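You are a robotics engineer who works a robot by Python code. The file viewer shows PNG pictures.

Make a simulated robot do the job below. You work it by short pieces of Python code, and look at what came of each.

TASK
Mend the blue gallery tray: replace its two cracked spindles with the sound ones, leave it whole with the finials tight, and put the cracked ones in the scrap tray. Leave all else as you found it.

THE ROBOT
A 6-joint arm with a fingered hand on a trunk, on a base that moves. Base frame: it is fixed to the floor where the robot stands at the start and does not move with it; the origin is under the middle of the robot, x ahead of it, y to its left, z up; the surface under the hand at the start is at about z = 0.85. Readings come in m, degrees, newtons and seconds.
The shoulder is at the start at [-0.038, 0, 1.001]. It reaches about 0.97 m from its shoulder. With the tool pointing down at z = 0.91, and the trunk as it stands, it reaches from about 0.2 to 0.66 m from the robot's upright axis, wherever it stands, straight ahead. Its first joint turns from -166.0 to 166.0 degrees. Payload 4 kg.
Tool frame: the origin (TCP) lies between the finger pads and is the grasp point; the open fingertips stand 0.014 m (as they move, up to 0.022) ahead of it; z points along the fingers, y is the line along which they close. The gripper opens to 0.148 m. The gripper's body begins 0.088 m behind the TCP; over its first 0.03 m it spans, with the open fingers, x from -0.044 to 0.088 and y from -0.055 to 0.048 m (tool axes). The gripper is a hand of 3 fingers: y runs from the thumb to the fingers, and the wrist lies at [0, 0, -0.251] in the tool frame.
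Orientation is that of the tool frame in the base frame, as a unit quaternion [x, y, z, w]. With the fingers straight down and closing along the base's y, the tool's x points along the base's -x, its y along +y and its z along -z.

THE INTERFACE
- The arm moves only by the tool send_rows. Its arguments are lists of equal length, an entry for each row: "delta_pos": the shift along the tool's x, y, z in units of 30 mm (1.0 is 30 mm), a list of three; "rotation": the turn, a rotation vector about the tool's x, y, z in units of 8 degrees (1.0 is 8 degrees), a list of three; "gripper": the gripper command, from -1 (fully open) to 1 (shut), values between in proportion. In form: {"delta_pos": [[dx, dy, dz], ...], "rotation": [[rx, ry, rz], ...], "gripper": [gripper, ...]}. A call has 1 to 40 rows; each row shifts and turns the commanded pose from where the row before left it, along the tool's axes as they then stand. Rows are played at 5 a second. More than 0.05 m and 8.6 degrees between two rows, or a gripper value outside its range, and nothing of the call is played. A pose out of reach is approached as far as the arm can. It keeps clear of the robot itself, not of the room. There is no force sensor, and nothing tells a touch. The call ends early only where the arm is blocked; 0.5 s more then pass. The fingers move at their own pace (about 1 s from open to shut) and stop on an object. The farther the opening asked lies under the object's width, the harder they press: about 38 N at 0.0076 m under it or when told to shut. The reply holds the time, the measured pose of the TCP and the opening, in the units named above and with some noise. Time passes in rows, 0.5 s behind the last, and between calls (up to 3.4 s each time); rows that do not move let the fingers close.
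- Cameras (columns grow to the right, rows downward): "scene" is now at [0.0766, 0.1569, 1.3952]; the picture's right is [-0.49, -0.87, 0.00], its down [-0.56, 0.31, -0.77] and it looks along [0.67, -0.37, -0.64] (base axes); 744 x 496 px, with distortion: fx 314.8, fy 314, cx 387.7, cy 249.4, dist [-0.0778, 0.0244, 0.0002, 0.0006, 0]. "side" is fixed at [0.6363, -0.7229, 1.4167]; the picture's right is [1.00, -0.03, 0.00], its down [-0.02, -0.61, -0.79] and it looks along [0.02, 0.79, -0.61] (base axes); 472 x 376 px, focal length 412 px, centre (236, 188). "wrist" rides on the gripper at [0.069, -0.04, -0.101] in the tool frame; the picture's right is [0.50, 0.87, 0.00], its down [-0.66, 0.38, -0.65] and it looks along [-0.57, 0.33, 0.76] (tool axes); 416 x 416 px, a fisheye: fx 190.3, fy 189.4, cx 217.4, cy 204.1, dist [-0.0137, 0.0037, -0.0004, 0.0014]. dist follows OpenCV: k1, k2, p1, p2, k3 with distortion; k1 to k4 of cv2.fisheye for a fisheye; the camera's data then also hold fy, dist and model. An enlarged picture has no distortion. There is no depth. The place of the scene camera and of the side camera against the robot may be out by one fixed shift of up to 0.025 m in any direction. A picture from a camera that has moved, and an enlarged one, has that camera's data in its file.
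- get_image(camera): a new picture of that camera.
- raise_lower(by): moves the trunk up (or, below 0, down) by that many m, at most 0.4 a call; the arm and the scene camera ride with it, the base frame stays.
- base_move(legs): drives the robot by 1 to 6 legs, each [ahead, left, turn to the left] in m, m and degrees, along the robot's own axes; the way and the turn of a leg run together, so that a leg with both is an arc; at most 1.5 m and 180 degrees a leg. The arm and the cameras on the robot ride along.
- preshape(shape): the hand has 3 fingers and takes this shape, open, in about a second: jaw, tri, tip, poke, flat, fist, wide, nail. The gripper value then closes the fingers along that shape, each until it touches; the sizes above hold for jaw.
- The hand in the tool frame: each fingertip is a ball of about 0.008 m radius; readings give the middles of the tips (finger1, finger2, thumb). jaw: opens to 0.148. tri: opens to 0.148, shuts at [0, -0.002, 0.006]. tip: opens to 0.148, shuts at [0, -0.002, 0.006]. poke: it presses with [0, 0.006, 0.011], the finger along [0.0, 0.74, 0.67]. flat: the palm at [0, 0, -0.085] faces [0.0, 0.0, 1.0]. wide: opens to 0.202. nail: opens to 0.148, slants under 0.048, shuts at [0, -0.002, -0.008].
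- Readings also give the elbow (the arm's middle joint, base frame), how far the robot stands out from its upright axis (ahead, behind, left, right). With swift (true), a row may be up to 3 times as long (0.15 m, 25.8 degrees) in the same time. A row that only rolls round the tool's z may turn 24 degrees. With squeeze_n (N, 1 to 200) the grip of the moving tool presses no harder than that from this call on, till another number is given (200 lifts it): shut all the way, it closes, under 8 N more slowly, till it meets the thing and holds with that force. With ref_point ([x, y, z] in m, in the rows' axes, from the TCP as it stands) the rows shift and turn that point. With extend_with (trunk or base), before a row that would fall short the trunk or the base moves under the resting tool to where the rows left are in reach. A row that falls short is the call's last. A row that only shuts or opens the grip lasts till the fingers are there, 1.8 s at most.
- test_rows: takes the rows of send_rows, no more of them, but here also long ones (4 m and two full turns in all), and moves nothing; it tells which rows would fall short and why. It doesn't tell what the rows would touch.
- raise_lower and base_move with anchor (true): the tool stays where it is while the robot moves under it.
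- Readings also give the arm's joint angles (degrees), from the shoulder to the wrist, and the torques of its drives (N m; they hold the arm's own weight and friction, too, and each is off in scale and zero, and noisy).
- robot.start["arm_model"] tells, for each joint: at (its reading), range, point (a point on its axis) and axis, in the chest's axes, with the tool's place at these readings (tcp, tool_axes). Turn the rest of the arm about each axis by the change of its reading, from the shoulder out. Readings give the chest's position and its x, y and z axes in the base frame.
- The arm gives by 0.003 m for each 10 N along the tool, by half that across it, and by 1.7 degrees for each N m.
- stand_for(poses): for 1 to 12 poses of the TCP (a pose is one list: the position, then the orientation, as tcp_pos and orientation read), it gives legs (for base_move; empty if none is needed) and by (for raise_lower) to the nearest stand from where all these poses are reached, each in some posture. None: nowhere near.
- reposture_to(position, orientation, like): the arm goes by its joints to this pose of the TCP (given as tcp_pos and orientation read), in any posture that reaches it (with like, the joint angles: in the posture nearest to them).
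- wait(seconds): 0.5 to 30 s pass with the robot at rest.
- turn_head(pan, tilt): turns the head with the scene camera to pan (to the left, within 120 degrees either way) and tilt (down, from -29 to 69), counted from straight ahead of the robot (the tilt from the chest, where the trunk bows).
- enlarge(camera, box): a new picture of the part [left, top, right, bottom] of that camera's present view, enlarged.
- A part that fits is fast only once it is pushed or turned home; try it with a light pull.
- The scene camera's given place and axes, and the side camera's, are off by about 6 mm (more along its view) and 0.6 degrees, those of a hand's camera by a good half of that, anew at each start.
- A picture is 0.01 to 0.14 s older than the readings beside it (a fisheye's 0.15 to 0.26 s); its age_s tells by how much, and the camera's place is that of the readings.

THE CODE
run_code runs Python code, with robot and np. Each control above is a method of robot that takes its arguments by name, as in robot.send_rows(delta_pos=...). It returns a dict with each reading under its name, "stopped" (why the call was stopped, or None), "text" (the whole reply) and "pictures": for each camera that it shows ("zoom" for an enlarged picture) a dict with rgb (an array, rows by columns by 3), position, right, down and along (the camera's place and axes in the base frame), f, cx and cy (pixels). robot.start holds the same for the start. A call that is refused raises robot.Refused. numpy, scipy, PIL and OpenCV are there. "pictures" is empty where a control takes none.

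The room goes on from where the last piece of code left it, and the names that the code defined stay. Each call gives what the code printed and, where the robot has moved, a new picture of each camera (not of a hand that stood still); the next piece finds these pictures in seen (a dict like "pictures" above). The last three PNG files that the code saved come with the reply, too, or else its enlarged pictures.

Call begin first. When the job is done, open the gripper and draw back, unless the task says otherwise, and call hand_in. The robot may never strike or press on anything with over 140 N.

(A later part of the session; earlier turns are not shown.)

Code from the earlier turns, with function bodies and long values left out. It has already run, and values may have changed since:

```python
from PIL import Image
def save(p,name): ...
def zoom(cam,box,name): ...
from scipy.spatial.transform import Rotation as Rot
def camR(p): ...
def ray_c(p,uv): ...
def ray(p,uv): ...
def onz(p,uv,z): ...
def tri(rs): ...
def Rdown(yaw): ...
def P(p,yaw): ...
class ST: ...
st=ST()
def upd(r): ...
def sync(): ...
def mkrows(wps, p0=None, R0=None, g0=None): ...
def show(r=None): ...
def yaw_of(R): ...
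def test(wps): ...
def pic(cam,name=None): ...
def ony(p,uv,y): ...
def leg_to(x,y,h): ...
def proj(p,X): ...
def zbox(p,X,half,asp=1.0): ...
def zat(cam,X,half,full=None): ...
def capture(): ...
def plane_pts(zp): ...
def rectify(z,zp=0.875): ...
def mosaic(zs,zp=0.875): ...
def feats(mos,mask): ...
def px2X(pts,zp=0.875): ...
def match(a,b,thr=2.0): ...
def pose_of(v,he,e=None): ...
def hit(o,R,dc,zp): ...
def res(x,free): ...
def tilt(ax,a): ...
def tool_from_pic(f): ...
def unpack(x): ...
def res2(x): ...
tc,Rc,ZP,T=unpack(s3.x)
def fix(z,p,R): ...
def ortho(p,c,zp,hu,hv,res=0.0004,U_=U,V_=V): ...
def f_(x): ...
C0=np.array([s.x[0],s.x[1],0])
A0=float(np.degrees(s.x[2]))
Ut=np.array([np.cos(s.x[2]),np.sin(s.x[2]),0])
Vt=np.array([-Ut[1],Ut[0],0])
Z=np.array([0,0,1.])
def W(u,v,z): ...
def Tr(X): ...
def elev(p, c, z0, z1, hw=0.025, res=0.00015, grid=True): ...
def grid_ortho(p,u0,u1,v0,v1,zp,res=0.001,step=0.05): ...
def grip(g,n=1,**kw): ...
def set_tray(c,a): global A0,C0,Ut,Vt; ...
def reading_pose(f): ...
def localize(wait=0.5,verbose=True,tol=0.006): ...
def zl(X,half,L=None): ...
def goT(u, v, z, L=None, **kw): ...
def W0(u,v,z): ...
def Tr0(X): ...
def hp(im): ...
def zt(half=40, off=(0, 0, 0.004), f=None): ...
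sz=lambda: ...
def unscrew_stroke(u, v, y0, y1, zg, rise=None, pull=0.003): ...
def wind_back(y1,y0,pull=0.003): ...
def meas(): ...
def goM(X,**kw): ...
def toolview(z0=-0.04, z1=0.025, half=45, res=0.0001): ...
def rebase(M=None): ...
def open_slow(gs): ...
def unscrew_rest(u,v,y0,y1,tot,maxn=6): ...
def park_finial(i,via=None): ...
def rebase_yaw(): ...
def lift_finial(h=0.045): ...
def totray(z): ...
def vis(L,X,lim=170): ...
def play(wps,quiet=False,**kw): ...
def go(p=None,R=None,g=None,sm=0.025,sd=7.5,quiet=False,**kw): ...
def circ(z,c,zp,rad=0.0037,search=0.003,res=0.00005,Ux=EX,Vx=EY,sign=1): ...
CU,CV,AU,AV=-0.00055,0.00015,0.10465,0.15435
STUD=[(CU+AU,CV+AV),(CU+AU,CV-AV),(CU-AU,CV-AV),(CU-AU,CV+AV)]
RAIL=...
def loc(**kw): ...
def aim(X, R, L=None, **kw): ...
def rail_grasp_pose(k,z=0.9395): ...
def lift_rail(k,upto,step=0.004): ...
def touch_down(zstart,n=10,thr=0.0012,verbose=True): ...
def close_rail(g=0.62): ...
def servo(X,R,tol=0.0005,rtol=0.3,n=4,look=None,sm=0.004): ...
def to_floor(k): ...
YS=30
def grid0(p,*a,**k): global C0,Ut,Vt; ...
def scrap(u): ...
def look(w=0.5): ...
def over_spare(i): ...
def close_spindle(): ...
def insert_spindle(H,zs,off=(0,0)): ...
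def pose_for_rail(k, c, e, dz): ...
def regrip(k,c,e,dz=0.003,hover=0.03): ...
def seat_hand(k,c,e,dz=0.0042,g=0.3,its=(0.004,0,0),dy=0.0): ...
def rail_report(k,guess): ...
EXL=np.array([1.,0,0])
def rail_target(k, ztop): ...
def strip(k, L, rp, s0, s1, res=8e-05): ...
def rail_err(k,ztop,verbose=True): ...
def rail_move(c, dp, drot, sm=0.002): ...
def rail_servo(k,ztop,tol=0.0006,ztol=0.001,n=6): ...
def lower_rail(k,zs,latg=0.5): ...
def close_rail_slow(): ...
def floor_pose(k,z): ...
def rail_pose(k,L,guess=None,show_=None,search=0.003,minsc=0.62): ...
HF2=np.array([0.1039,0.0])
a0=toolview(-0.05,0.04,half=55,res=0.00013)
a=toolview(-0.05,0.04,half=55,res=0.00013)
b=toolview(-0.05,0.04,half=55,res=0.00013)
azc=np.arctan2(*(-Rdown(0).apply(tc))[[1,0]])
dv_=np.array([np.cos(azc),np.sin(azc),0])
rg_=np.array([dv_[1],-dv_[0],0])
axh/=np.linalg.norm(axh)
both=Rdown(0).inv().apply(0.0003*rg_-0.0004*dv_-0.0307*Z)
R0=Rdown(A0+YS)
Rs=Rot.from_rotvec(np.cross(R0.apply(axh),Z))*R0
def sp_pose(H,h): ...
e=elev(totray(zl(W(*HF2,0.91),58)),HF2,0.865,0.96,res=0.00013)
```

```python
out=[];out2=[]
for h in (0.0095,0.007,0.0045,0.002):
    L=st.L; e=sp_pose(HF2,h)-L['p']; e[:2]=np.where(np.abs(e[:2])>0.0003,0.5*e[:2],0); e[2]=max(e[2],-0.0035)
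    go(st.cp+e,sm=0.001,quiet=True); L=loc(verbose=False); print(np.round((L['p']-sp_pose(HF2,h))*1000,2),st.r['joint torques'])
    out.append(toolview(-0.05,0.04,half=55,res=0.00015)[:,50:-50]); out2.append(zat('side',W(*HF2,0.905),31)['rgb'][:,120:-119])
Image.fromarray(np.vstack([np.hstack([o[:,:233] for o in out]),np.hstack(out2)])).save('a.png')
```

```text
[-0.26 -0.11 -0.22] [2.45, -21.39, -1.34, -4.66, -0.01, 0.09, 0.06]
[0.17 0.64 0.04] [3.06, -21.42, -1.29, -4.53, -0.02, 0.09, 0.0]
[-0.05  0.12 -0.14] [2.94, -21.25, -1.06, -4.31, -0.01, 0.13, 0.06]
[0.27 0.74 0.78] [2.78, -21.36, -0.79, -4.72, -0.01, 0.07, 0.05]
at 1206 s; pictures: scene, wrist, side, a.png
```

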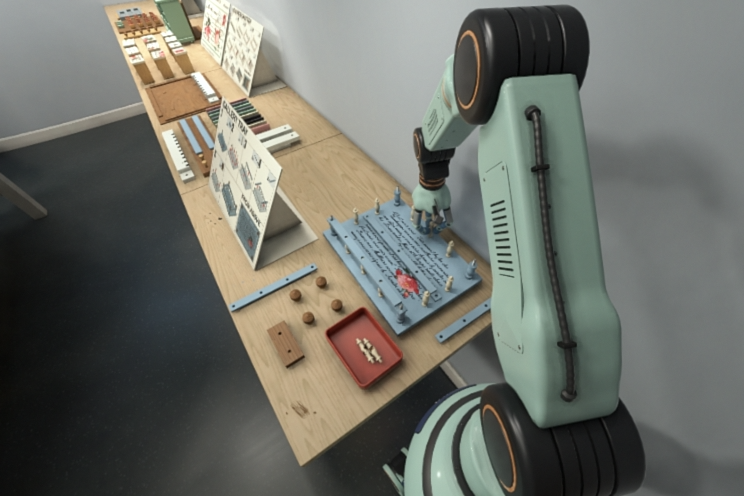

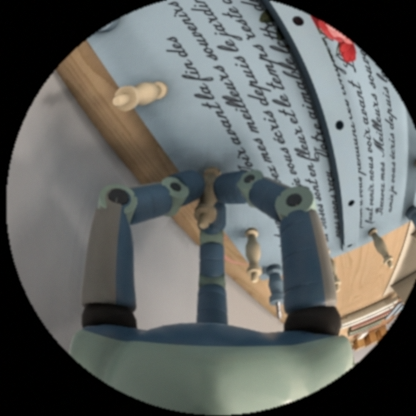

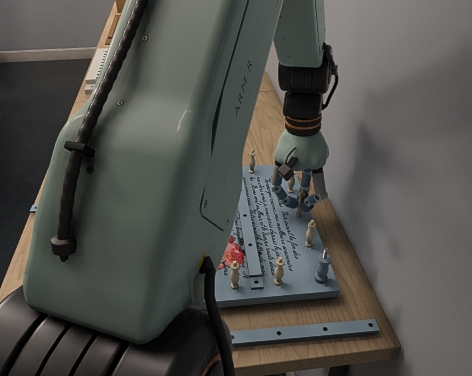

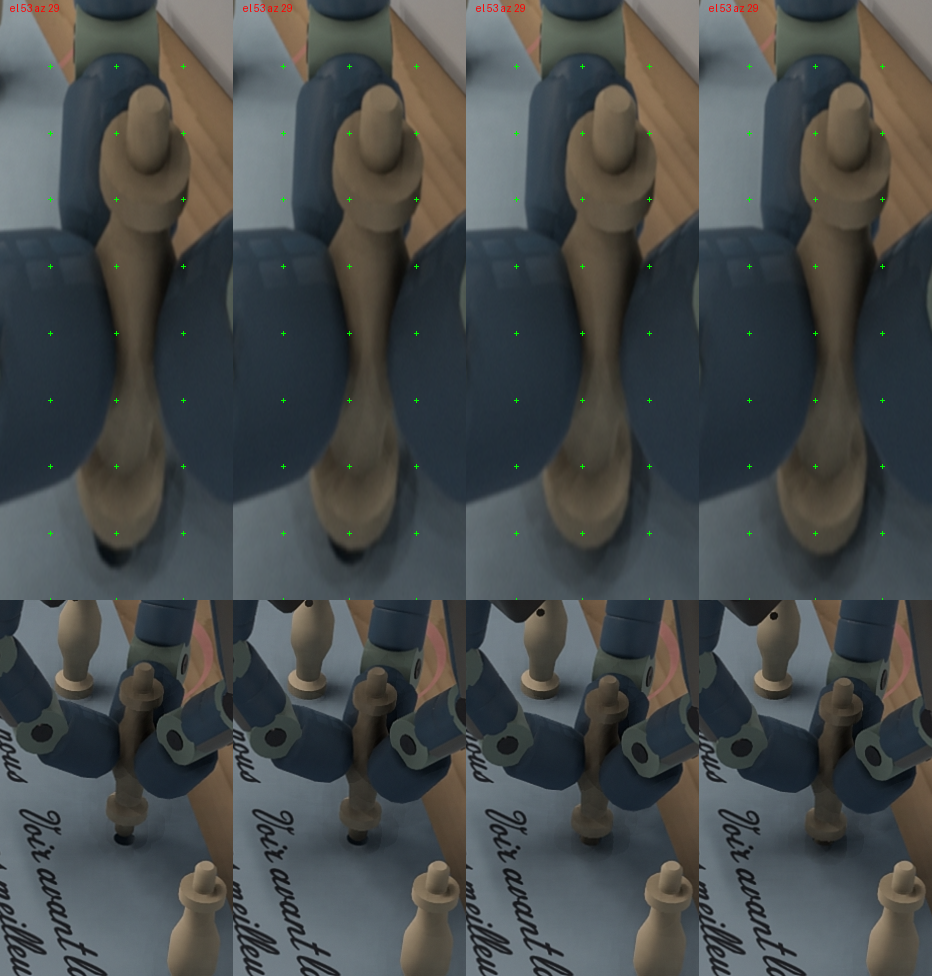

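```python
for h in (0.0005,-0.001):
    L=st.L; e=sp_pose(HF2,h)-L['p']; e[:2]=np.where(np.abs(e[:2])>0.0003,0.5*e[:2],0); e[2]=max(e[2],-0.0025)
    go(st.cp+e,sm=0.001,quiet=True); L=loc(verbose=False); print(np.round((L['p']-sp_pose(HF2,h))*1000,2),st.r['joint torques'])
open_slow([0.81,0.76,0.7,0.62,0.55,0.5,0.5]); L=loc()
e2=elev(totray(zl(W(*HF2,0.91),55)),HF2,0.86,0.95,res=0.00015)
go(st.cp+Z*0.05,sm=0.006,quiet=True); L=loc()
e3=elev(totray(zl(W(*HF2,0.91),45)),HF2,0.86,0.95,res=0.00015)
Image.fromarray(np.hstack([e2,e3])).save('a.png'); save(zat('side',W(*HF2,0.905),45),'b.png')
```

```text
[-1.    0.23 -0.1 ] [2.83, -20.95, -1.14, -4.14, 0.0, 0.33, 0.06]
[-0.76 -0.01 -0.27] [3.03, -20.59, -0.96, -3.76, -0.15, 0.45, 0.0]
loc n 424 tool in tray [0.1018 0.0024 0.9088] yaw-A0 29.95 tilt [ 2.24 -4.51] | vs reading mm [ 0.3 -0.7  1.5] deg [ 0.03  0.01 -0.11] | vs cmd [ 0.3 -1.4 -0.3]
loc n 225 tool in tray [0.1023 0.0017 0.9576] yaw-A0 29.93 tilt [ 2.08 -4.41] | vs reading mm [-0.2 -0.9  0.3] deg [ 0.06  0.15 -0.12] | vs cmd [ 0.8 -2.1 -1.5]
at 1214 s; pictures: scene, wrist, side, a.png, b.png
```

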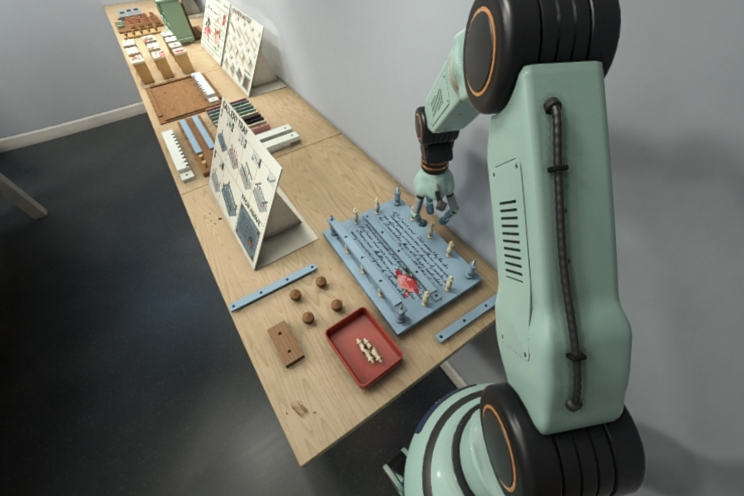

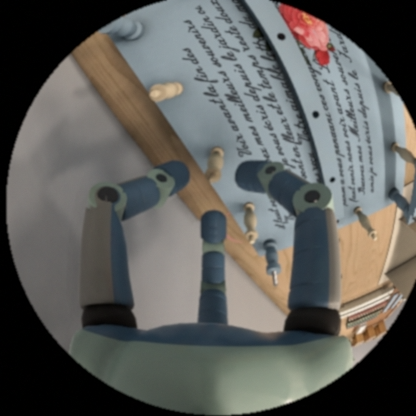

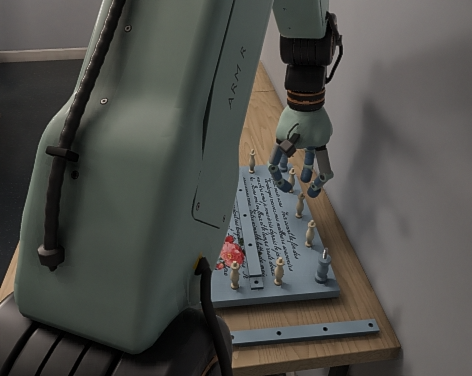

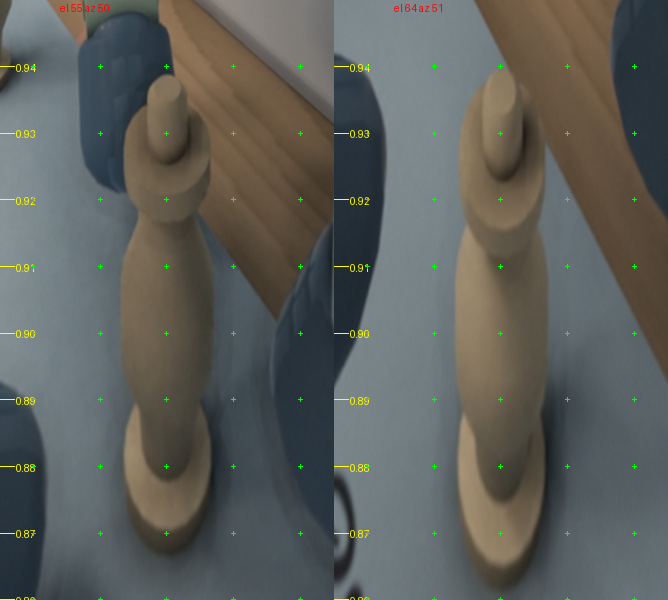

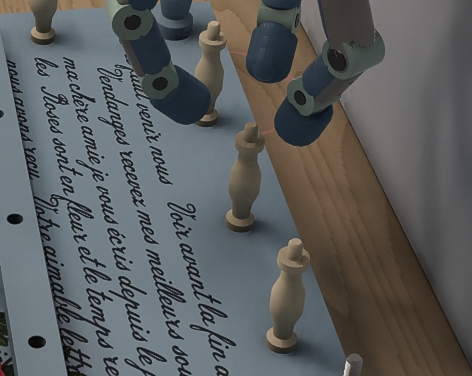

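```python
SPN=[(CU-AU,CV+v*AV) for v in (-.5,0,.5)]+[(CU+AU,CV+v*AV) for v in (-.5,0,.5)]+[(CU+u*AU,CV+s*AV) for s in (-1,1) for u in (-1/3,1/3)]
go(st.cp*[1,1,0]+Z*1.0,Rdown(A0+YS),sm=0.012,sd=2,quiet=True)
rows=[]
for (u,v,y) in [(0.04,0.0,30),(0.0,0.03,140),(0.02,-0.02,-90)]:
    go(W(u,v,1.0),Rdown(A0+y),g=0.3,quiet=True); L=loc(verbose=False)
    rows.append(np.hstack([elev(totray(zl(W(*s,0.905),35)),s,0.87,0.945,hw=0.014,res=0.0002,grid=False)[:375,:140] if vis(L,W(*s,0.905),185) else np.zeros((375,140,3),np.uint8) for s in SPN]))
Image.fromarray(np.vstack(rows)).save('a.png')
save(zat('scene',W(0,0,0.9),75),'b.png')
```

```text
at 1228 s; pictures: scene, wrist, side, a.png, b.png
```

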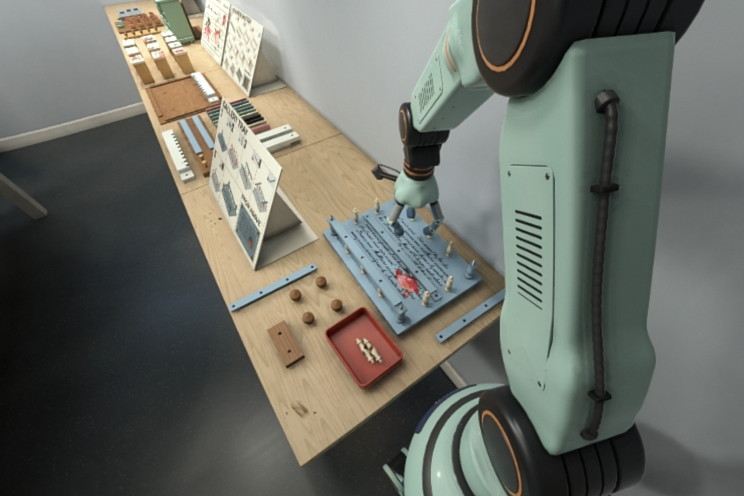

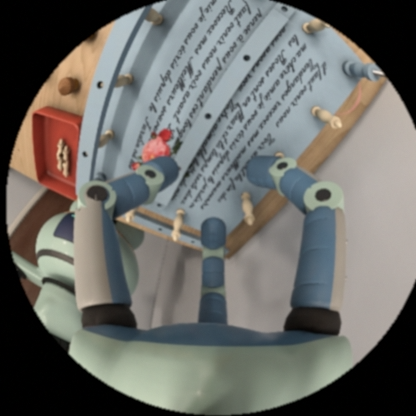

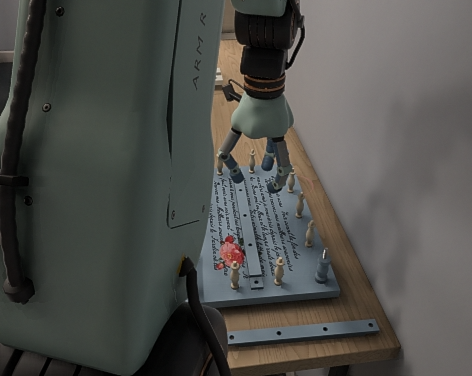

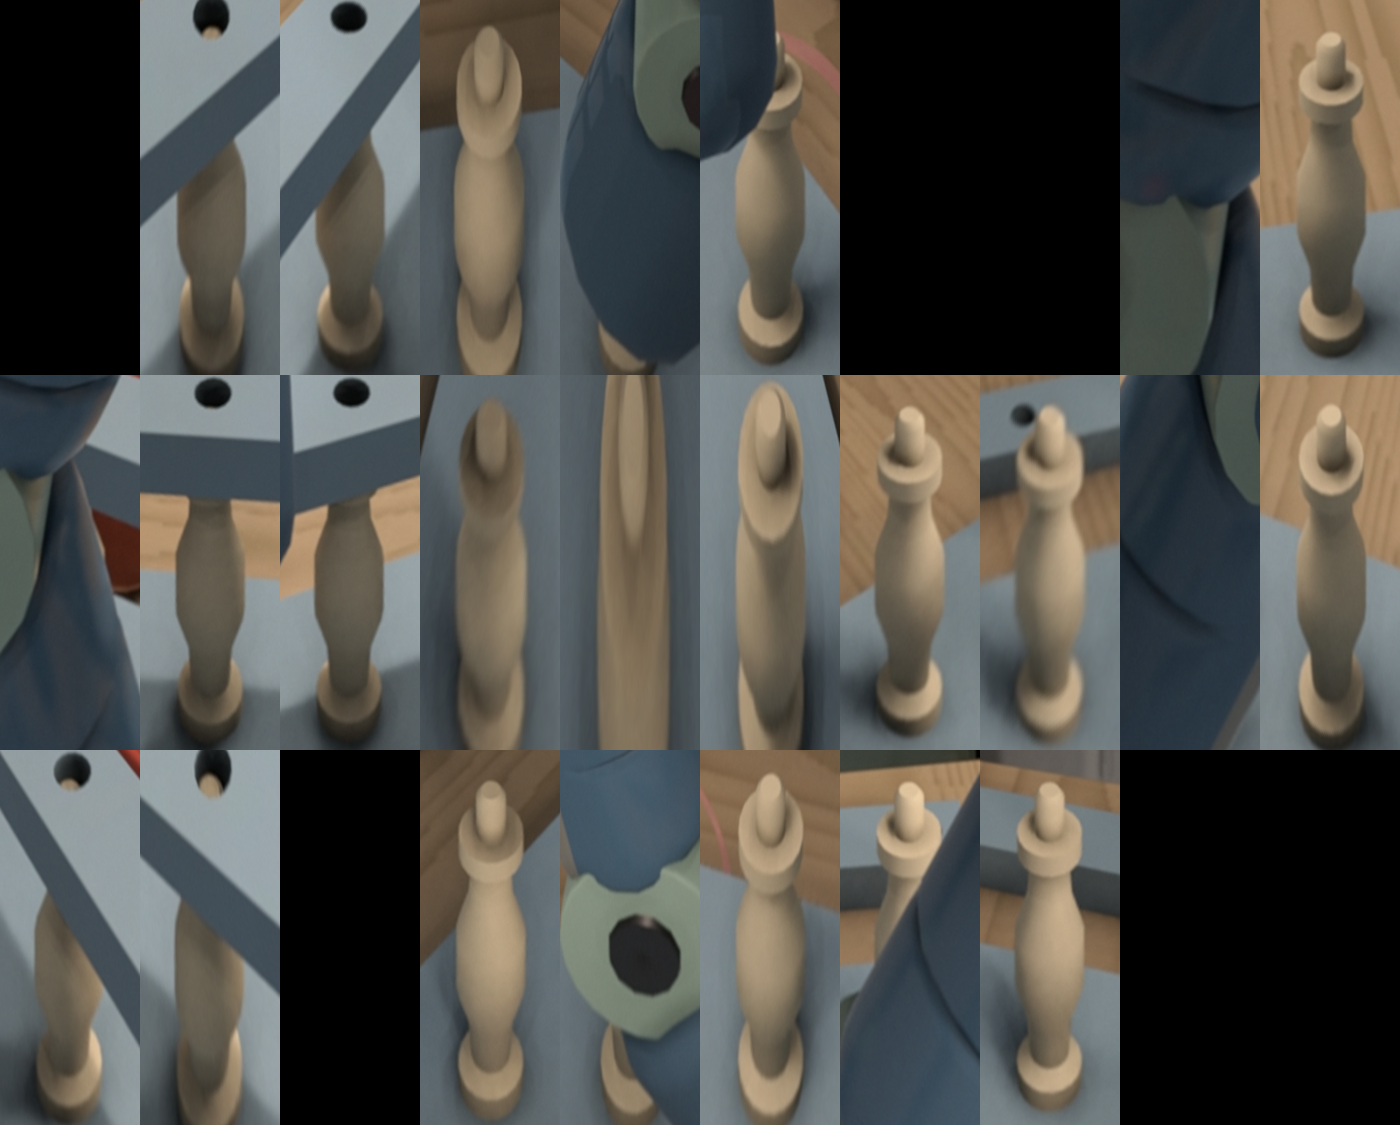

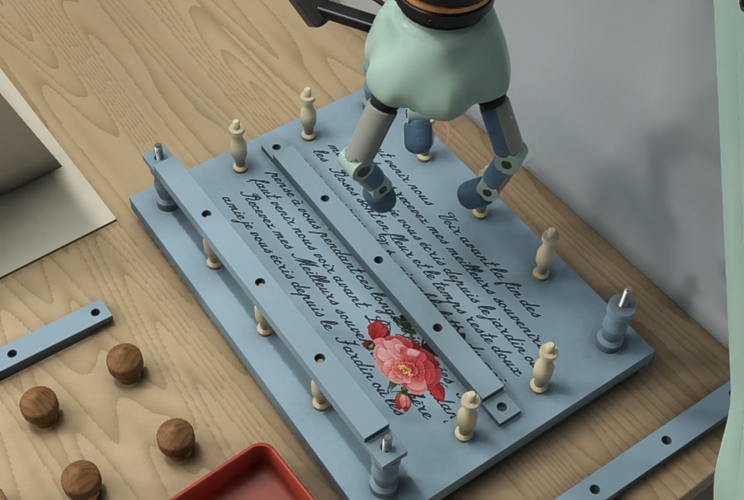

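```python
def regrip(k,c,e,hover=0.03,dz=0.0038):
    ex=np.array([-1.,0,0]) if RAIL[k]['yaw']==0 else np.array([1.,0,0])
    X,R=pose_for_rail(k,c,e,dz)
    go(X+Z*hover,R,g=0.33,sm=0.01,quiet=True)
    rp=seat_hand(k,c,e,dz=dz)
    close_rail_slow()
    go(st.cp+Z*0.003,sm=0.001,quiet=True); go(st.cp+Z*0.005,sm=0.001,quiet=True); look(1.0)
    rp=rail_report(k,(np.array([0,-0.0068,0.0035]),ex))
    if rp is None or rp['n']<3: raise RuntimeError('not held')
    RAIL[k]['hand']=rp['hand']; RAIL[k]['roll']=0.0; return rp
rebase(look()); rebase_yaw()
cT,eT=RAIL['F']['parkT']
rp=regrip('F',W(*cT),W(*eT)-C0)
im,xb,lat,h=strip('F',st.M,rp,0.05,0.09); print(xb,lat,h); Image.fromarray(im).save('a.png')
```

```text
yaw rebased -0.19
rail F 4 holes, rms 0.28 in hand c mm [ 2.03 -4.97 33.5 ] yaw 0.18 pitch -0.07 | ends in tray [-0.0006 -0.1539  0.8909] [0.0013 0.1548 0.8901]
rail F 3 holes, rms 0.12 in hand c mm [-0.2  -5.77  8.28] yaw 0.13 pitch -0.46 | ends in tray [ 0.     -0.1526  0.8906] [0.0017 0.1561 0.8907]
rail F 3 holes, rms 0.26 in hand c mm [ 0.25 -6.69  3.61] yaw 0.11 pitch -0.01 | ends in tray [ 0.0001 -0.1535  0.8905] [0.0017 0.1552 0.89  ]
rail F 3 holes, rms 0.38 in hand c mm [ 0.26 -6.76  3.62] yaw 0.12 pitch -0.01 | ends in tray [ 0.     -0.1535  0.8905] [0.0017 0.1552 0.89  ]
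closed 0.0246 [[0.0101, 0.0069, 0.0049], [-0.012, 0.0073, 0.0042], [0.0003, -0.025, 0.0064]]
rail F 3 holes, rms 0.40 in hand c mm [-0.28 -8.73  2.94] yaw 0.28 pitch 0.74 | ends in tray [-0.0014 -0.1543  0.9029] [0.001  0.1544 0.8984]
   tips [[0.0081, 0.0081, 0.0035], [-0.0099, 0.0083, 0.0031], [-0.0004, -0.0247, 0.0065]] op 0.0237 tcp z 0.9036 tips below top edge mm 1.4
-0.012077602336473512 -0.029609239479876245 0.10126078606454014
at 1242 s; pictures: scene, wrist, side, a.png
```

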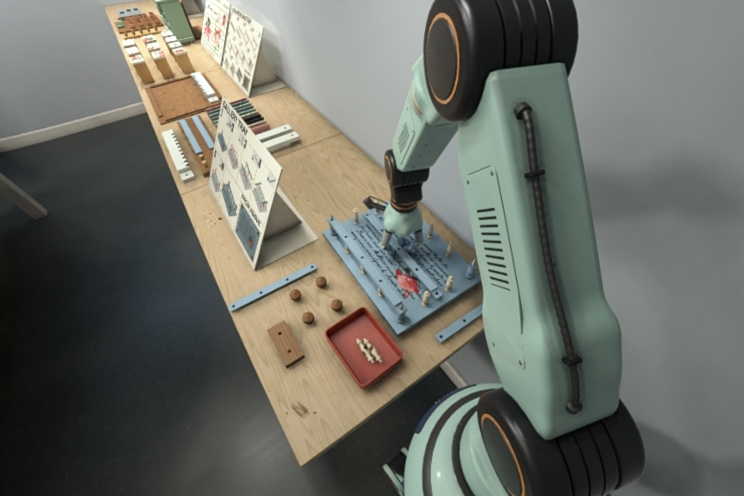

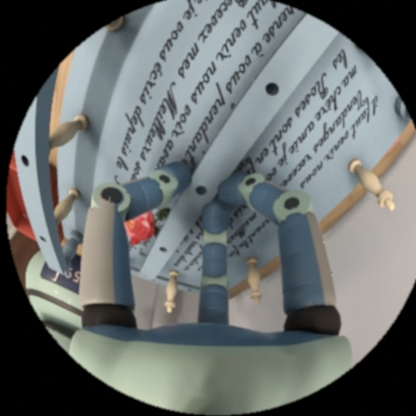

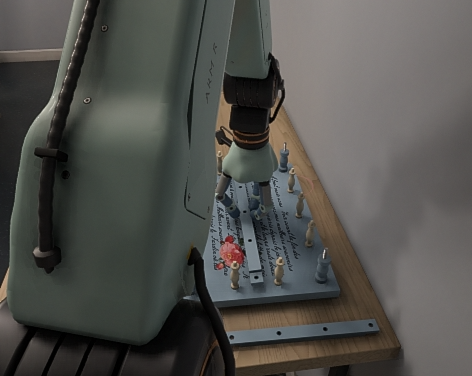

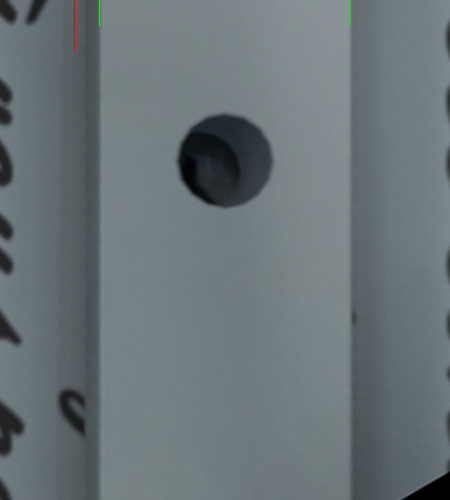

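```python
def put_down_again(k,dz=0.0085):
    go(st.cp-Z*dz,sm=0.002,quiet=True); open_slow([0.62,0.56,0.5,0.42,0.35,0.35]); M=look()
    rp=rail_pose(k,M,guess=(np.array([0,-0.007,0.004]),RAIL[k]['hand'][1]*[1,0,0]),search=0.004); return rp
rp=put_down_again('F')
rp=seat_hand('F',rp['c'],rp['e'],dz=0.0038,its=(0,0))
grip(0.48,5); r=grip(1.0,1,squeeze_n=3); print(r['opening'],r['fingertips'])
r=grip(1.0,2,squeeze_n=4); print(r['opening'],r['fingertips'])
go(st.cp+Z*0.003,sm=0.001,quiet=True); go(st.cp+Z*0.005,sm=0.001,quiet=True); look(1.0)
rp=rail_report('F',(np.array([0,-0.0068,0.0035]),EXL))
if rp is not None:
    im,xb,lat,h=strip('F',st.M,rp,0.05,0.09); print(xb,lat,h); Image.fromarray(im).save('a.png')
```

```text
rail F 3 holes, rms 0.15 in hand c mm [-0.33 -8.1   5.1 ] yaw 0.75 pitch 0.01 | ends in tray [-0.003  -0.1524  0.8908] [0.0022 0.1562 0.8901]
rail F 3 holes, rms 0.19 in hand c mm [-0.39 -8.11  5.17] yaw 0.80 pitch -0.02 | ends in tray [-0.0032 -0.1525  0.8907] [0.0023 0.1562 0.8902]
rail F 3 holes, rms 0.23 in hand c mm [-1.24 -7.    3.58] yaw -0.12 pitch 0.16 | ends in tray [-0.003  -0.1521  0.8903] [0.0021 0.1566 0.8902]
rail F 3 holes, rms 0.19 in hand c mm [ 0.23 -6.11  3.08] yaw -0.09 pitch 0.18 | ends in tray [-0.0034 -0.1526  0.8903] [0.002  0.1561 0.8902]
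0.0261 [[0.0188, 0.0112, 0.0056], [-0.0163, 0.0094, 0.0055], [0.0001, -0.0238, 0.0057]]
0.0244 [[0.0153, 0.01, 0.0049], [-0.0146, 0.0094, 0.0049], [0.0004, -0.0216, 0.0057]]
rail F 3 holes, rms 0.38 in hand c mm [ 0.48 -6.77  2.55] yaw -0.29 pitch 1.03 | ends in tray [-0.0027 -0.1537  0.9015] [0.0012 0.1549 0.897 ]
   tips [[0.0138, 0.0099, 0.0046], [-0.0134, 0.0093, 0.0049], [0.0004, -0.0216, 0.0057]] op 0.0245 tcp z 0.9018 tips below top edge mm 2.5
-0.012152736569432773 -0.030337268216440824 0.10136603932992805
at 1256 s; pictures: scene, wrist, side, a.png
```

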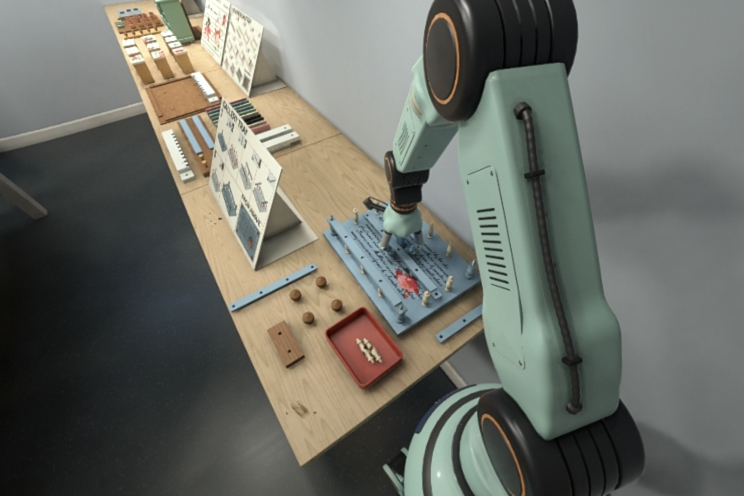

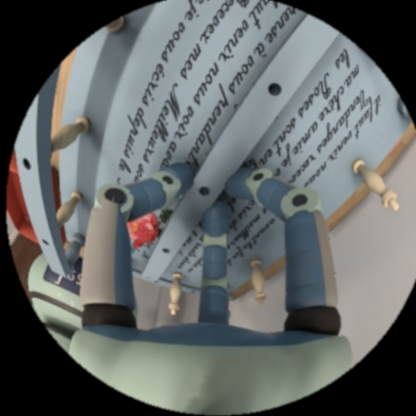

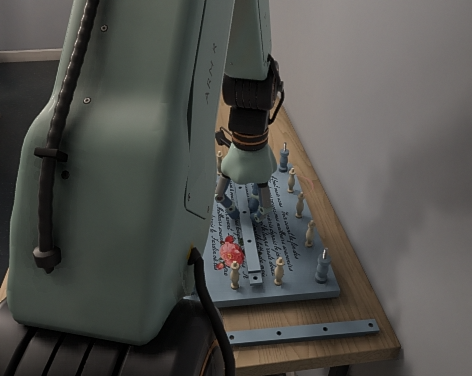

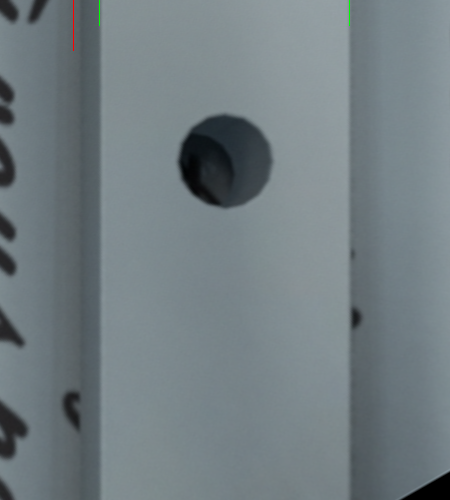

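```python
RAIL['F']['hand']=rp['hand']; RAIL['F']['roll']=np.radians(2.5)
upd(robot.wait(seconds=5)); p_=st.cp.copy()
play([(p_+Z*0.01,None,None,0.005,5),(p_,None,None,0.005,5),(p_+Ut*0.006,None,None,0.003,5),(p_,None,None,0.003,5)],quiet=True); look(); rp=rail_report('F',RAIL['F']['hand'])
assert rp is not None and rp['hand'][0][2]<0.0035
RAIL['F']['hand']=rp['hand']
go(st.cp*[1,1,0]+Z*0.988,sm=0.006,quiet=True); rebase(look())
X,R=rail_target('F',0.978); go(X,R,sm=0.008,sd=0.5,quiet=True); print(st.r['stands out'])
L=loc(); rp=rail_pose('F',L); RAIL['F']['hand']=rp['hand']
X,R=rail_target('F',0.969); aim(X,R,sm=0.003,sd=1,quiet=True)
ends=rail_servo('F',0.9650,tol=0.0008,n=6)
rp=rail_pose('F',st.L); im,xb,lat,h=strip('F',st.L,rp,0.05,0.09); Image.fromarray(im).save('a.png')
save(zat('side',W(0.1,-0.13,0.945),35),'b.png')
```

```text
rail F 3 holes, rms 0.21 in hand c mm [ 0.34 -6.66  2.63] yaw -0.07 pitch -0.56 | ends in tray [-0.0039 -0.154   0.8965] [0.0016 0.1546 0.9004]
   tips [[0.0122, 0.0098, 0.0043], [-0.0134, 0.0093, 0.0049], [0.0004, -0.0216, 0.0057]] op 0.0243 tcp z 0.9011 tips below top edge mm 2.3
[0.54, 0.26, 0.356, 0.329]
loc n 346 tool in tray [ 0.1086 -0.0001  0.9819] yaw-A0 -90.19 tilt [-2.53 -0.77] | vs reading mm [ 0.2 -1.4  0.9] deg [ 0.03 -0.   -0.05] | vs cmd [-2.3 -0.1  1.6]
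rail F 3 holes, rms 0.24 in hand c mm [ 0.42 -6.83  2.63] yaw -0.19 pitch -0.56 | ends in tray [ 0.1016 -0.1541  0.9801] [0.1016 0.1546 0.979 ]
rail F 3 holes, rms 0.48 in hand c mm [ 0.37 -6.85  2.58] yaw 0.20 pitch -0.65 | ends in tray [ 0.1036 -0.1545  0.9679] [0.1057 0.1541 0.9681]
   end errors mm (u,v,z) [-0.46 -0.34  2.86] [ 1.56 -0.35  3.1 ]
rail F 3 holes, rms 0.26 in hand c mm [ 0.45 -6.82  2.43] yaw -0.06 pitch 0.59 | ends in tray [ 0.1048 -0.1539  0.9684] [0.1051 0.1547 0.9622]
   end errors mm (u,v,z) [0.71 0.27 3.45] [ 0.99  0.21 -2.79]
rail F 3 holes, rms 0.30 in hand c mm [ 0.47 -6.82  2.42] yaw -0.15 pitch 0.64 | ends in tray [ 0.1057 -0.1546  0.9663] [0.1035 0.1541 0.9636]
   end errors mm (u,v,z) [ 1.57 -0.39  1.25] [-0.59 -0.41 -1.4 ]
rail F 3 holes, rms 0.24 in hand c mm [ 0.47 -6.79  2.42] yaw -0.11 pitch 0.62 | ends in tray [ 0.1036 -0.154   0.9658] [0.1044 0.1547 0.9647]
   end errors mm (u,v,z) [-0.51  0.21  0.79] [ 0.33  0.21 -0.26]
rail F 3 holes, rms 0.30 in hand c mm [ 0.48 -6.82  2.43] yaw -0.13 pitch 0.64 | ends in tray [ 0.1036 -0.154   0.9658] [0.1043 0.1547 0.9647]
at 1276 s; pictures: scene, wrist, side, a.png, b.png
```

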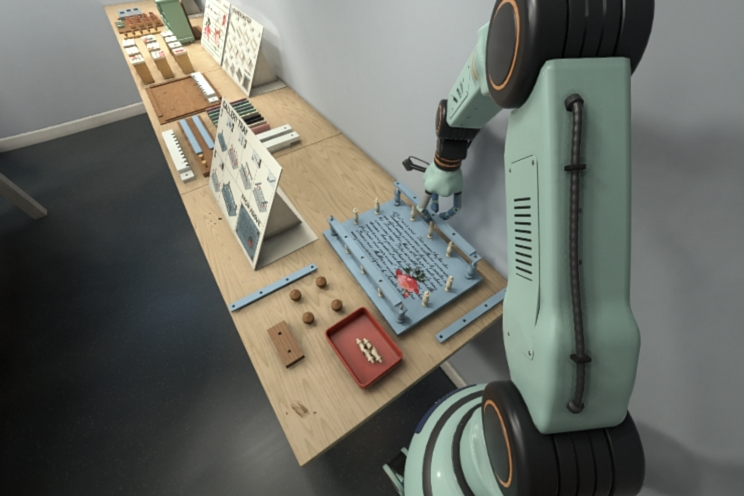

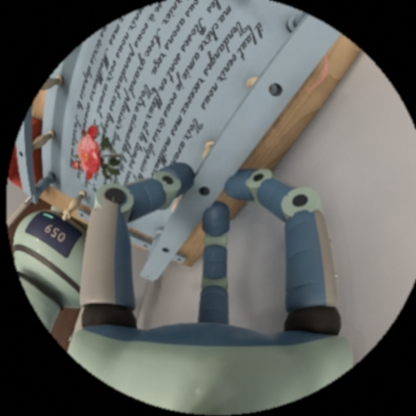

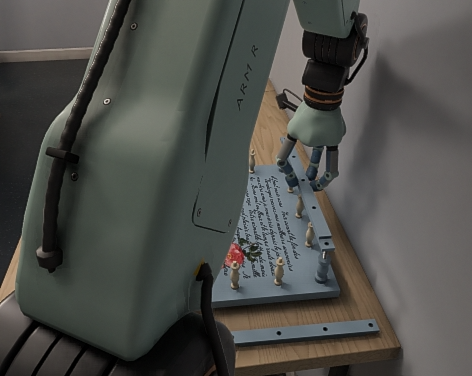

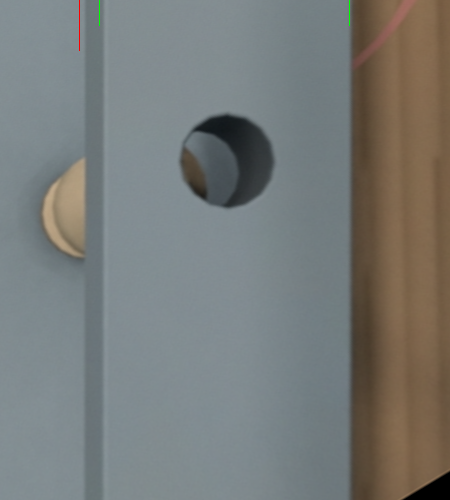

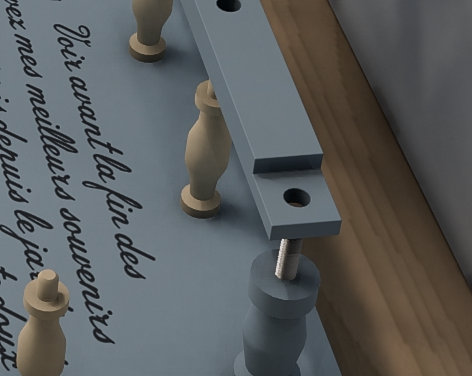

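```python
def lower_rail(k,zs,latg=0.5,pth=1.6,zth=0.004):
    r=RAIL[k]; h0=r['hand'][0].copy(); e0=r['hand'][1].copy()
    L,c,dp,dr,ends=rail_err(k,zs[0],verbose=False)
    for z_ in zs:
        dp=W(*r['c'],z_)-c; dp[:2]=np.where(np.abs(dp[:2])>0.0003,latg*dp[:2],0); dp[2]=max(dp[2],-0.004)
        rail_move(c,dp,np.zeros(3),sm=0.0008)
        L,c,dp,dr,ends=rail_err(k,z_)
        sh=r['hand'][0]-h0; dpitch=np.degrees(r['hand'][1][2]-e0[2])
        if sh[2]<-0.0015 or abs(dpitch)>pth or ends[:,2].max()>zth:
            print('RESISTS',sh,dpitch,st.r['joint torques']); return False
    return True
ok=lower_rail('F',[0.9625,0.960,0.9575,0.9545,0.9515])
save(zat('side',W(0.1,-0.13,0.945),35),'b.png'); save(zat('scene',W(0.1,0.13,0.945),28),'a.png')
```

```text
rail F 3 holes, rms 0.39 in hand c mm [ 0.48 -6.8   2.42] yaw -0.14 pitch 0.65 | ends in tray [ 0.1036 -0.1539  0.966 ] [0.1043 0.1548 0.9648]
rail F 3 holes, rms 0.35 in hand c mm [ 0.44 -6.79  2.49] yaw -0.14 pitch 0.67 | ends in tray [ 0.1037 -0.1538  0.9635] [0.1041 0.1549 0.9621]
   end errors mm (u,v,z) [-0.41  0.37  1.03] [ 0.03  0.37 -0.36]
rail F 3 holes, rms 0.59 in hand c mm [ 0.28 -6.75  2.7 ] yaw 0.13 pitch -0.88 | ends in tray [ 0.1037 -0.1544  0.9567] [0.106  0.1542 0.9634]
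   end errors mm (u,v,z) [-0.45 -0.24 -3.33] [ 1.93 -0.33  3.42]
rail F 3 holes, rms 0.27 in hand c mm [ 0.26 -6.63  2.73] yaw 0.03 pitch -1.08 | ends in tray [ 0.1037 -0.1549  0.9536] [0.1056 0.1537 0.9615]
   end errors mm (u,v,z) [-0.38 -0.69 -3.94] [ 1.49 -0.79  4.  ]
RESISTS [-0.0002  0.0002  0.0003] -1.7085018708887818 [2.8, -20.67, -1.04, -5.44, 0.05, 0.05, 0.0]
at 1281 s; pictures: scene, wrist, side, b.png, a.png
```

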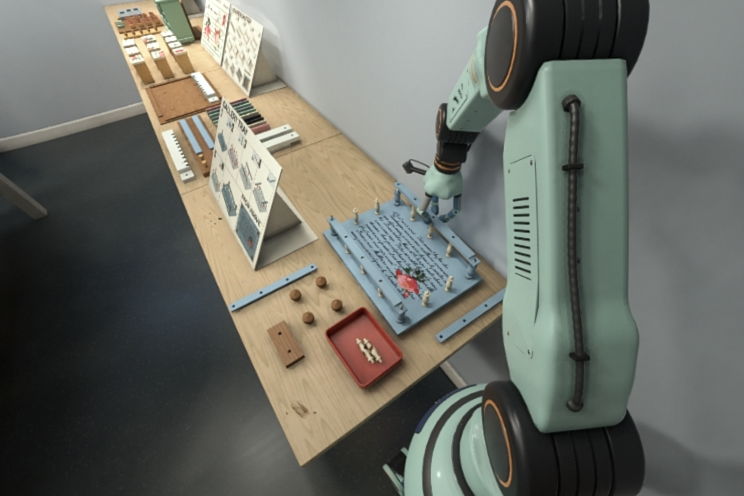

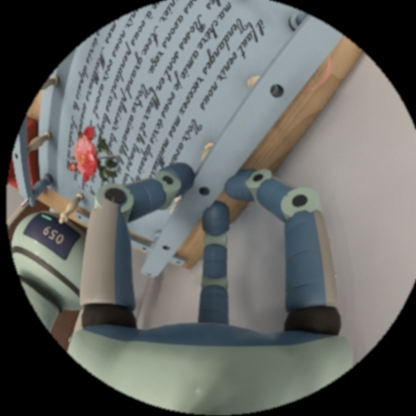

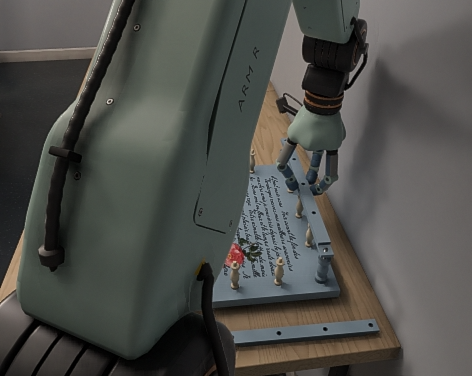

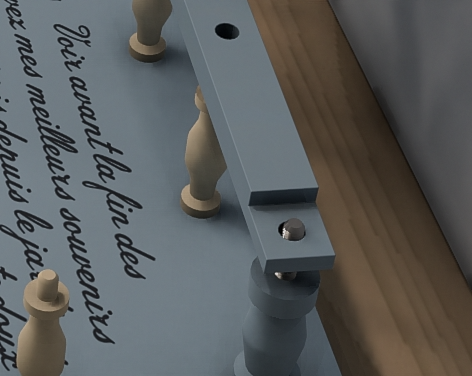

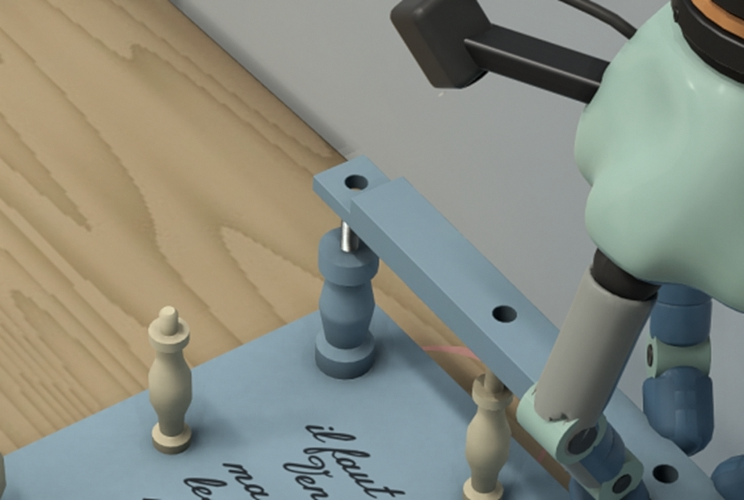

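```python
for it in range(3):
    L,c,dp,dr,ends=rail_err('F',0.9575,verbose=False)
    if ends[1,2]<0.002 or it==2: break
    piv=W(*STUD[1],0.95); ang=ends[1,0]/(2*AV)
    dR=Rot.from_rotvec([0,0,ang]); 
    go(st.cp+dR.apply(L['p']-piv)-(L['p']-piv)-Vt*0.5*ends[1,1],dR*st.cR,sm=0.0005,sd=0.1,quiet=True)
print(np.round(ends*1000,2)); save(zat('scene',W(0.1,0.13,0.945),28),'a.png')
```

```text
rail F 3 holes, rms 0.23 in hand c mm [ 0.25 -6.66  2.68] yaw 0.01 pitch -1.17 | ends in tray [ 0.1037 -0.155   0.9532] [0.1055 0.1536 0.962 ]
rail F 3 holes, rms 0.25 in hand c mm [ 0.18 -6.49  2.68] yaw 0.14 pitch -1.11 | ends in tray [ 0.1035 -0.154   0.9534] [0.1032 0.1546 0.9614]
rail F 3 holes, rms 0.14 in hand c mm [ 0.2  -6.56  2.76] yaw 0.14 pitch -1.13 | ends in tray [ 0.1035 -0.1539  0.9525] [0.1033 0.1547 0.9607]
[[-0.55  0.26 -4.98]
 [-0.82  0.15  3.19]]
at 1284 s; pictures: scene, wrist, side, a.png
```

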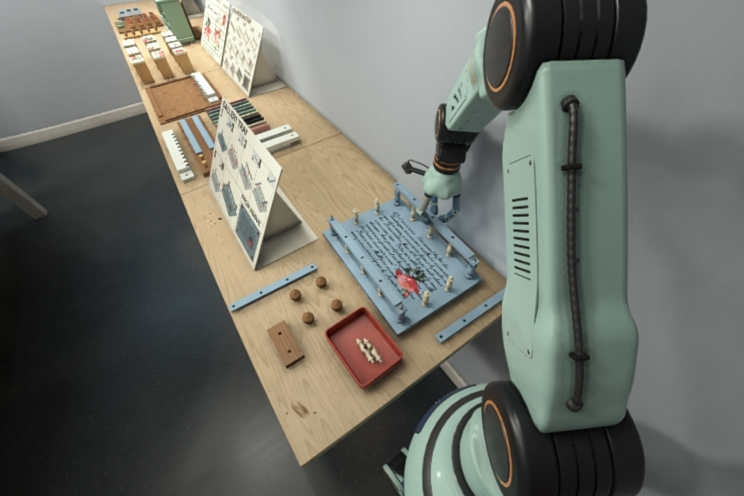

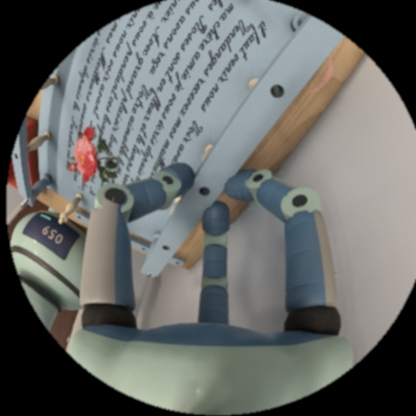

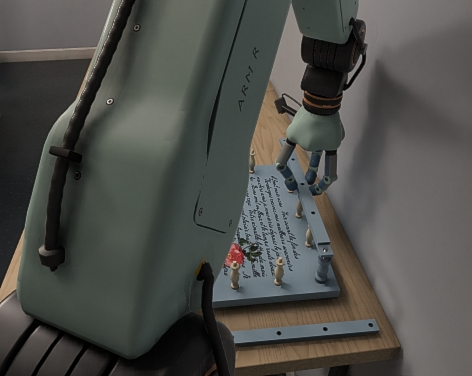

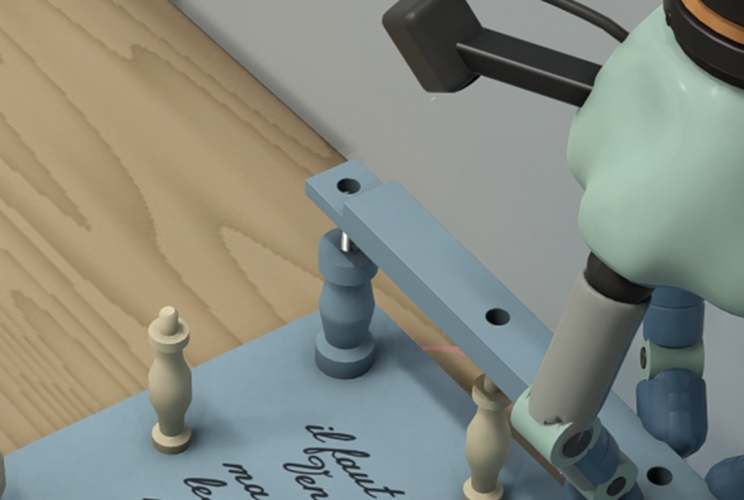

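```python
for it in range(4):
    L,c,dp,dr,ends=rail_err('F',0.9525)
    dz=ends[1,2]-ends[0,2]
    if dz<0.0015 or it==3: break
    piv=W(*STUD[1],0.95); dR=Rot.from_rotvec(-Ut*min(dz,0.003)/(2*AV))
    go(st.cp+dR.apply(L['p']-piv)-(L['p']-piv)-Ut*0.3*ends[:,0].mean(),dR*st.cR,sm=0.0005,sd=0.15,quiet=True)
save(zat('scene',W(0.1,0.13,0.945),28),'a.png')
```

```text
rail F 3 holes, rms 0.15 in hand c mm [ 0.2  -6.55  2.76] yaw 0.15 pitch -1.12 | ends in tray [ 0.1035 -0.1539  0.9525] [0.1033 0.1547 0.9606]
   end errors mm (u,v,z) [-0.58  0.26  0.05] [-0.8   0.15  8.14]
rail F 3 holes, rms 0.09 in hand c mm [ 0.37 -6.73  2.59] yaw -0.02 pitch 0.42 | ends in tray [ 0.105  -0.1535  0.9559] [0.1035 0.1552 0.9543]
   end errors mm (u,v,z) [0.92 0.67 3.39] [-0.6   0.66  1.82]
at 1286 s; pictures: scene, wrist, side, a.png
```

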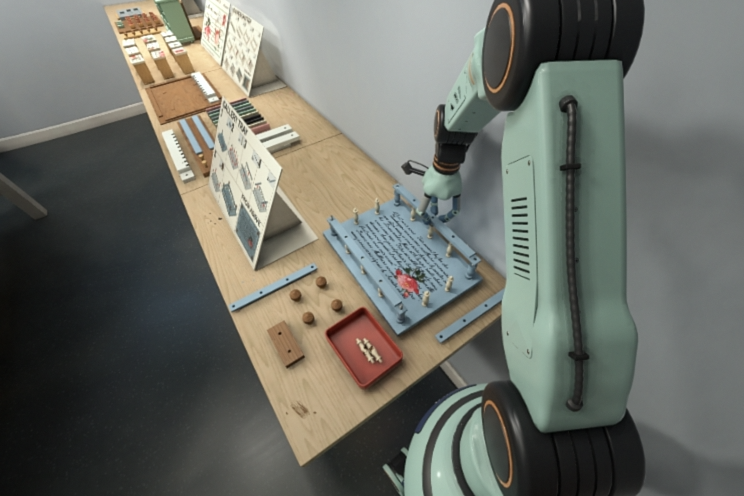

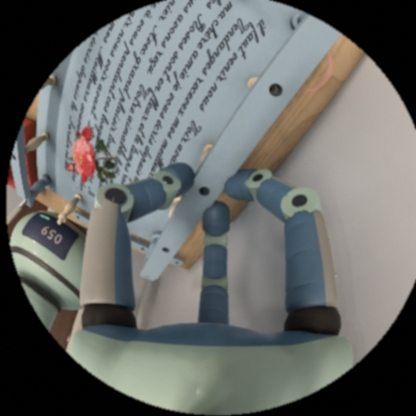

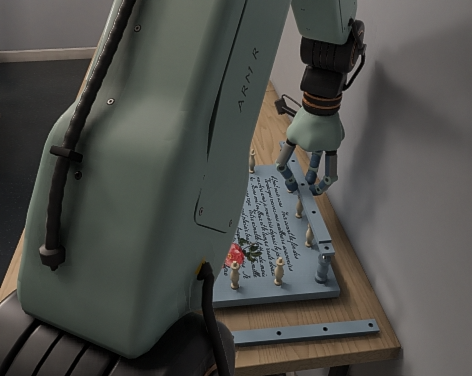

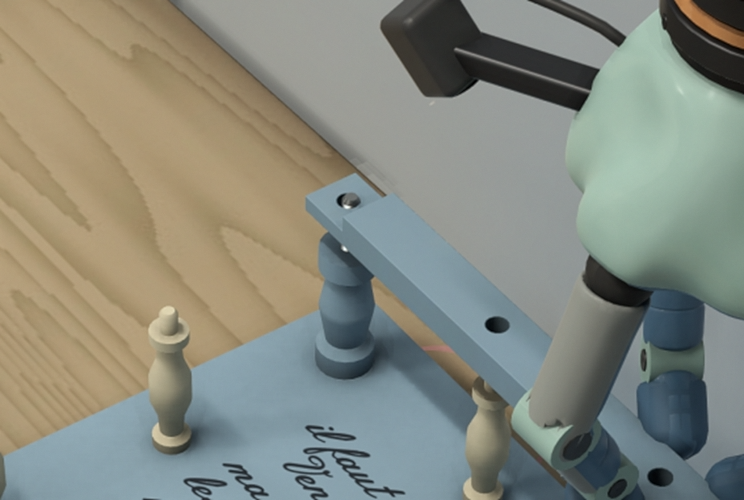

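```python
ok=lower_rail('F',[0.9525,0.950,0.9475,0.945,0.9425,0.9408],pth=2.0)
rp=rail_pose('F',st.L,show_='a.png')
save(zat('side',W(0.1,-0.02,0.93),60),'b.png')
```

```text
rail F 3 holes, rms 0.29 in hand c mm [ 0.37 -6.74  2.52] yaw -0.03 pitch 0.43 | ends in tray [ 0.1051 -0.1535  0.9562] [0.1034 0.1552 0.9544]
rail F 3 holes, rms 0.20 in hand c mm [ 0.38 -6.71  2.51] yaw 0.00 pitch 0.20 | ends in tray [ 0.1045 -0.1542  0.9531] [0.1031 0.1545 0.9525]
   end errors mm (u,v,z) [0.43 0.02 0.57] [-0.97  0.01 -0.04]
rail F 3 holes, rms 0.16 in hand c mm [ 0.39 -6.73  2.58] yaw 0.10 pitch 0.25 | ends in tray [ 0.1041 -0.1546  0.9512] [0.1032 0.1541 0.9503]
   end errors mm (u,v,z) [-0.01 -0.37  1.22] [-0.94 -0.38  0.31]
rail F 3 holes, rms 0.18 in hand c mm [ 0.43 -6.75  2.53] yaw 0.10 pitch 0.19 | ends in tray [ 0.1039 -0.1549  0.9458] [0.1031 0.1538 0.9455]
   end errors mm (u,v,z) [-0.17 -0.71 -1.73] [-0.96 -0.71 -1.98]
rail F 3 holes, rms 0.12 in hand c mm [ 0.42 -6.73  2.54] yaw -0.08 pitch 0.33 | ends in tray [ 0.105 -0.154  0.946] [0.1032 0.1547 0.9448]
   end errors mm (u,v,z) [0.92 0.16 0.96] [-0.89  0.15 -0.2 ]
rail F 3 holes, rms 0.16 in hand c mm [ 0.41 -6.75  2.64] yaw 0.21 pitch 0.40 | ends in tray [ 0.1051 -0.1545  0.9427] [0.1048 0.1542 0.9411]
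   end errors mm (u,v,z) [ 0.96 -0.27  0.22] [ 0.66 -0.28 -1.35]
rail F 3 holes, rms 0.07 in hand c mm [ 0.42 -6.7   2.55] yaw 0.21 pitch 0.20 | ends in tray [ 0.1051 -0.1545  0.9414] [0.1049 0.1542 0.9408]
   end errors mm (u,v,z) [ 1.04 -0.27  0.58] [ 0.79 -0.27  0.04]
rail F 3 holes, rms 0.06 in hand c mm [ 0.4  -6.75  2.5 ] yaw 0.21 pitch 0.13 | ends in tray [ 0.1051 -0.1545  0.9412] [0.1048 0.1542 0.9411]
at 1295 s; pictures: scene, wrist, side, a.png, b.png
```

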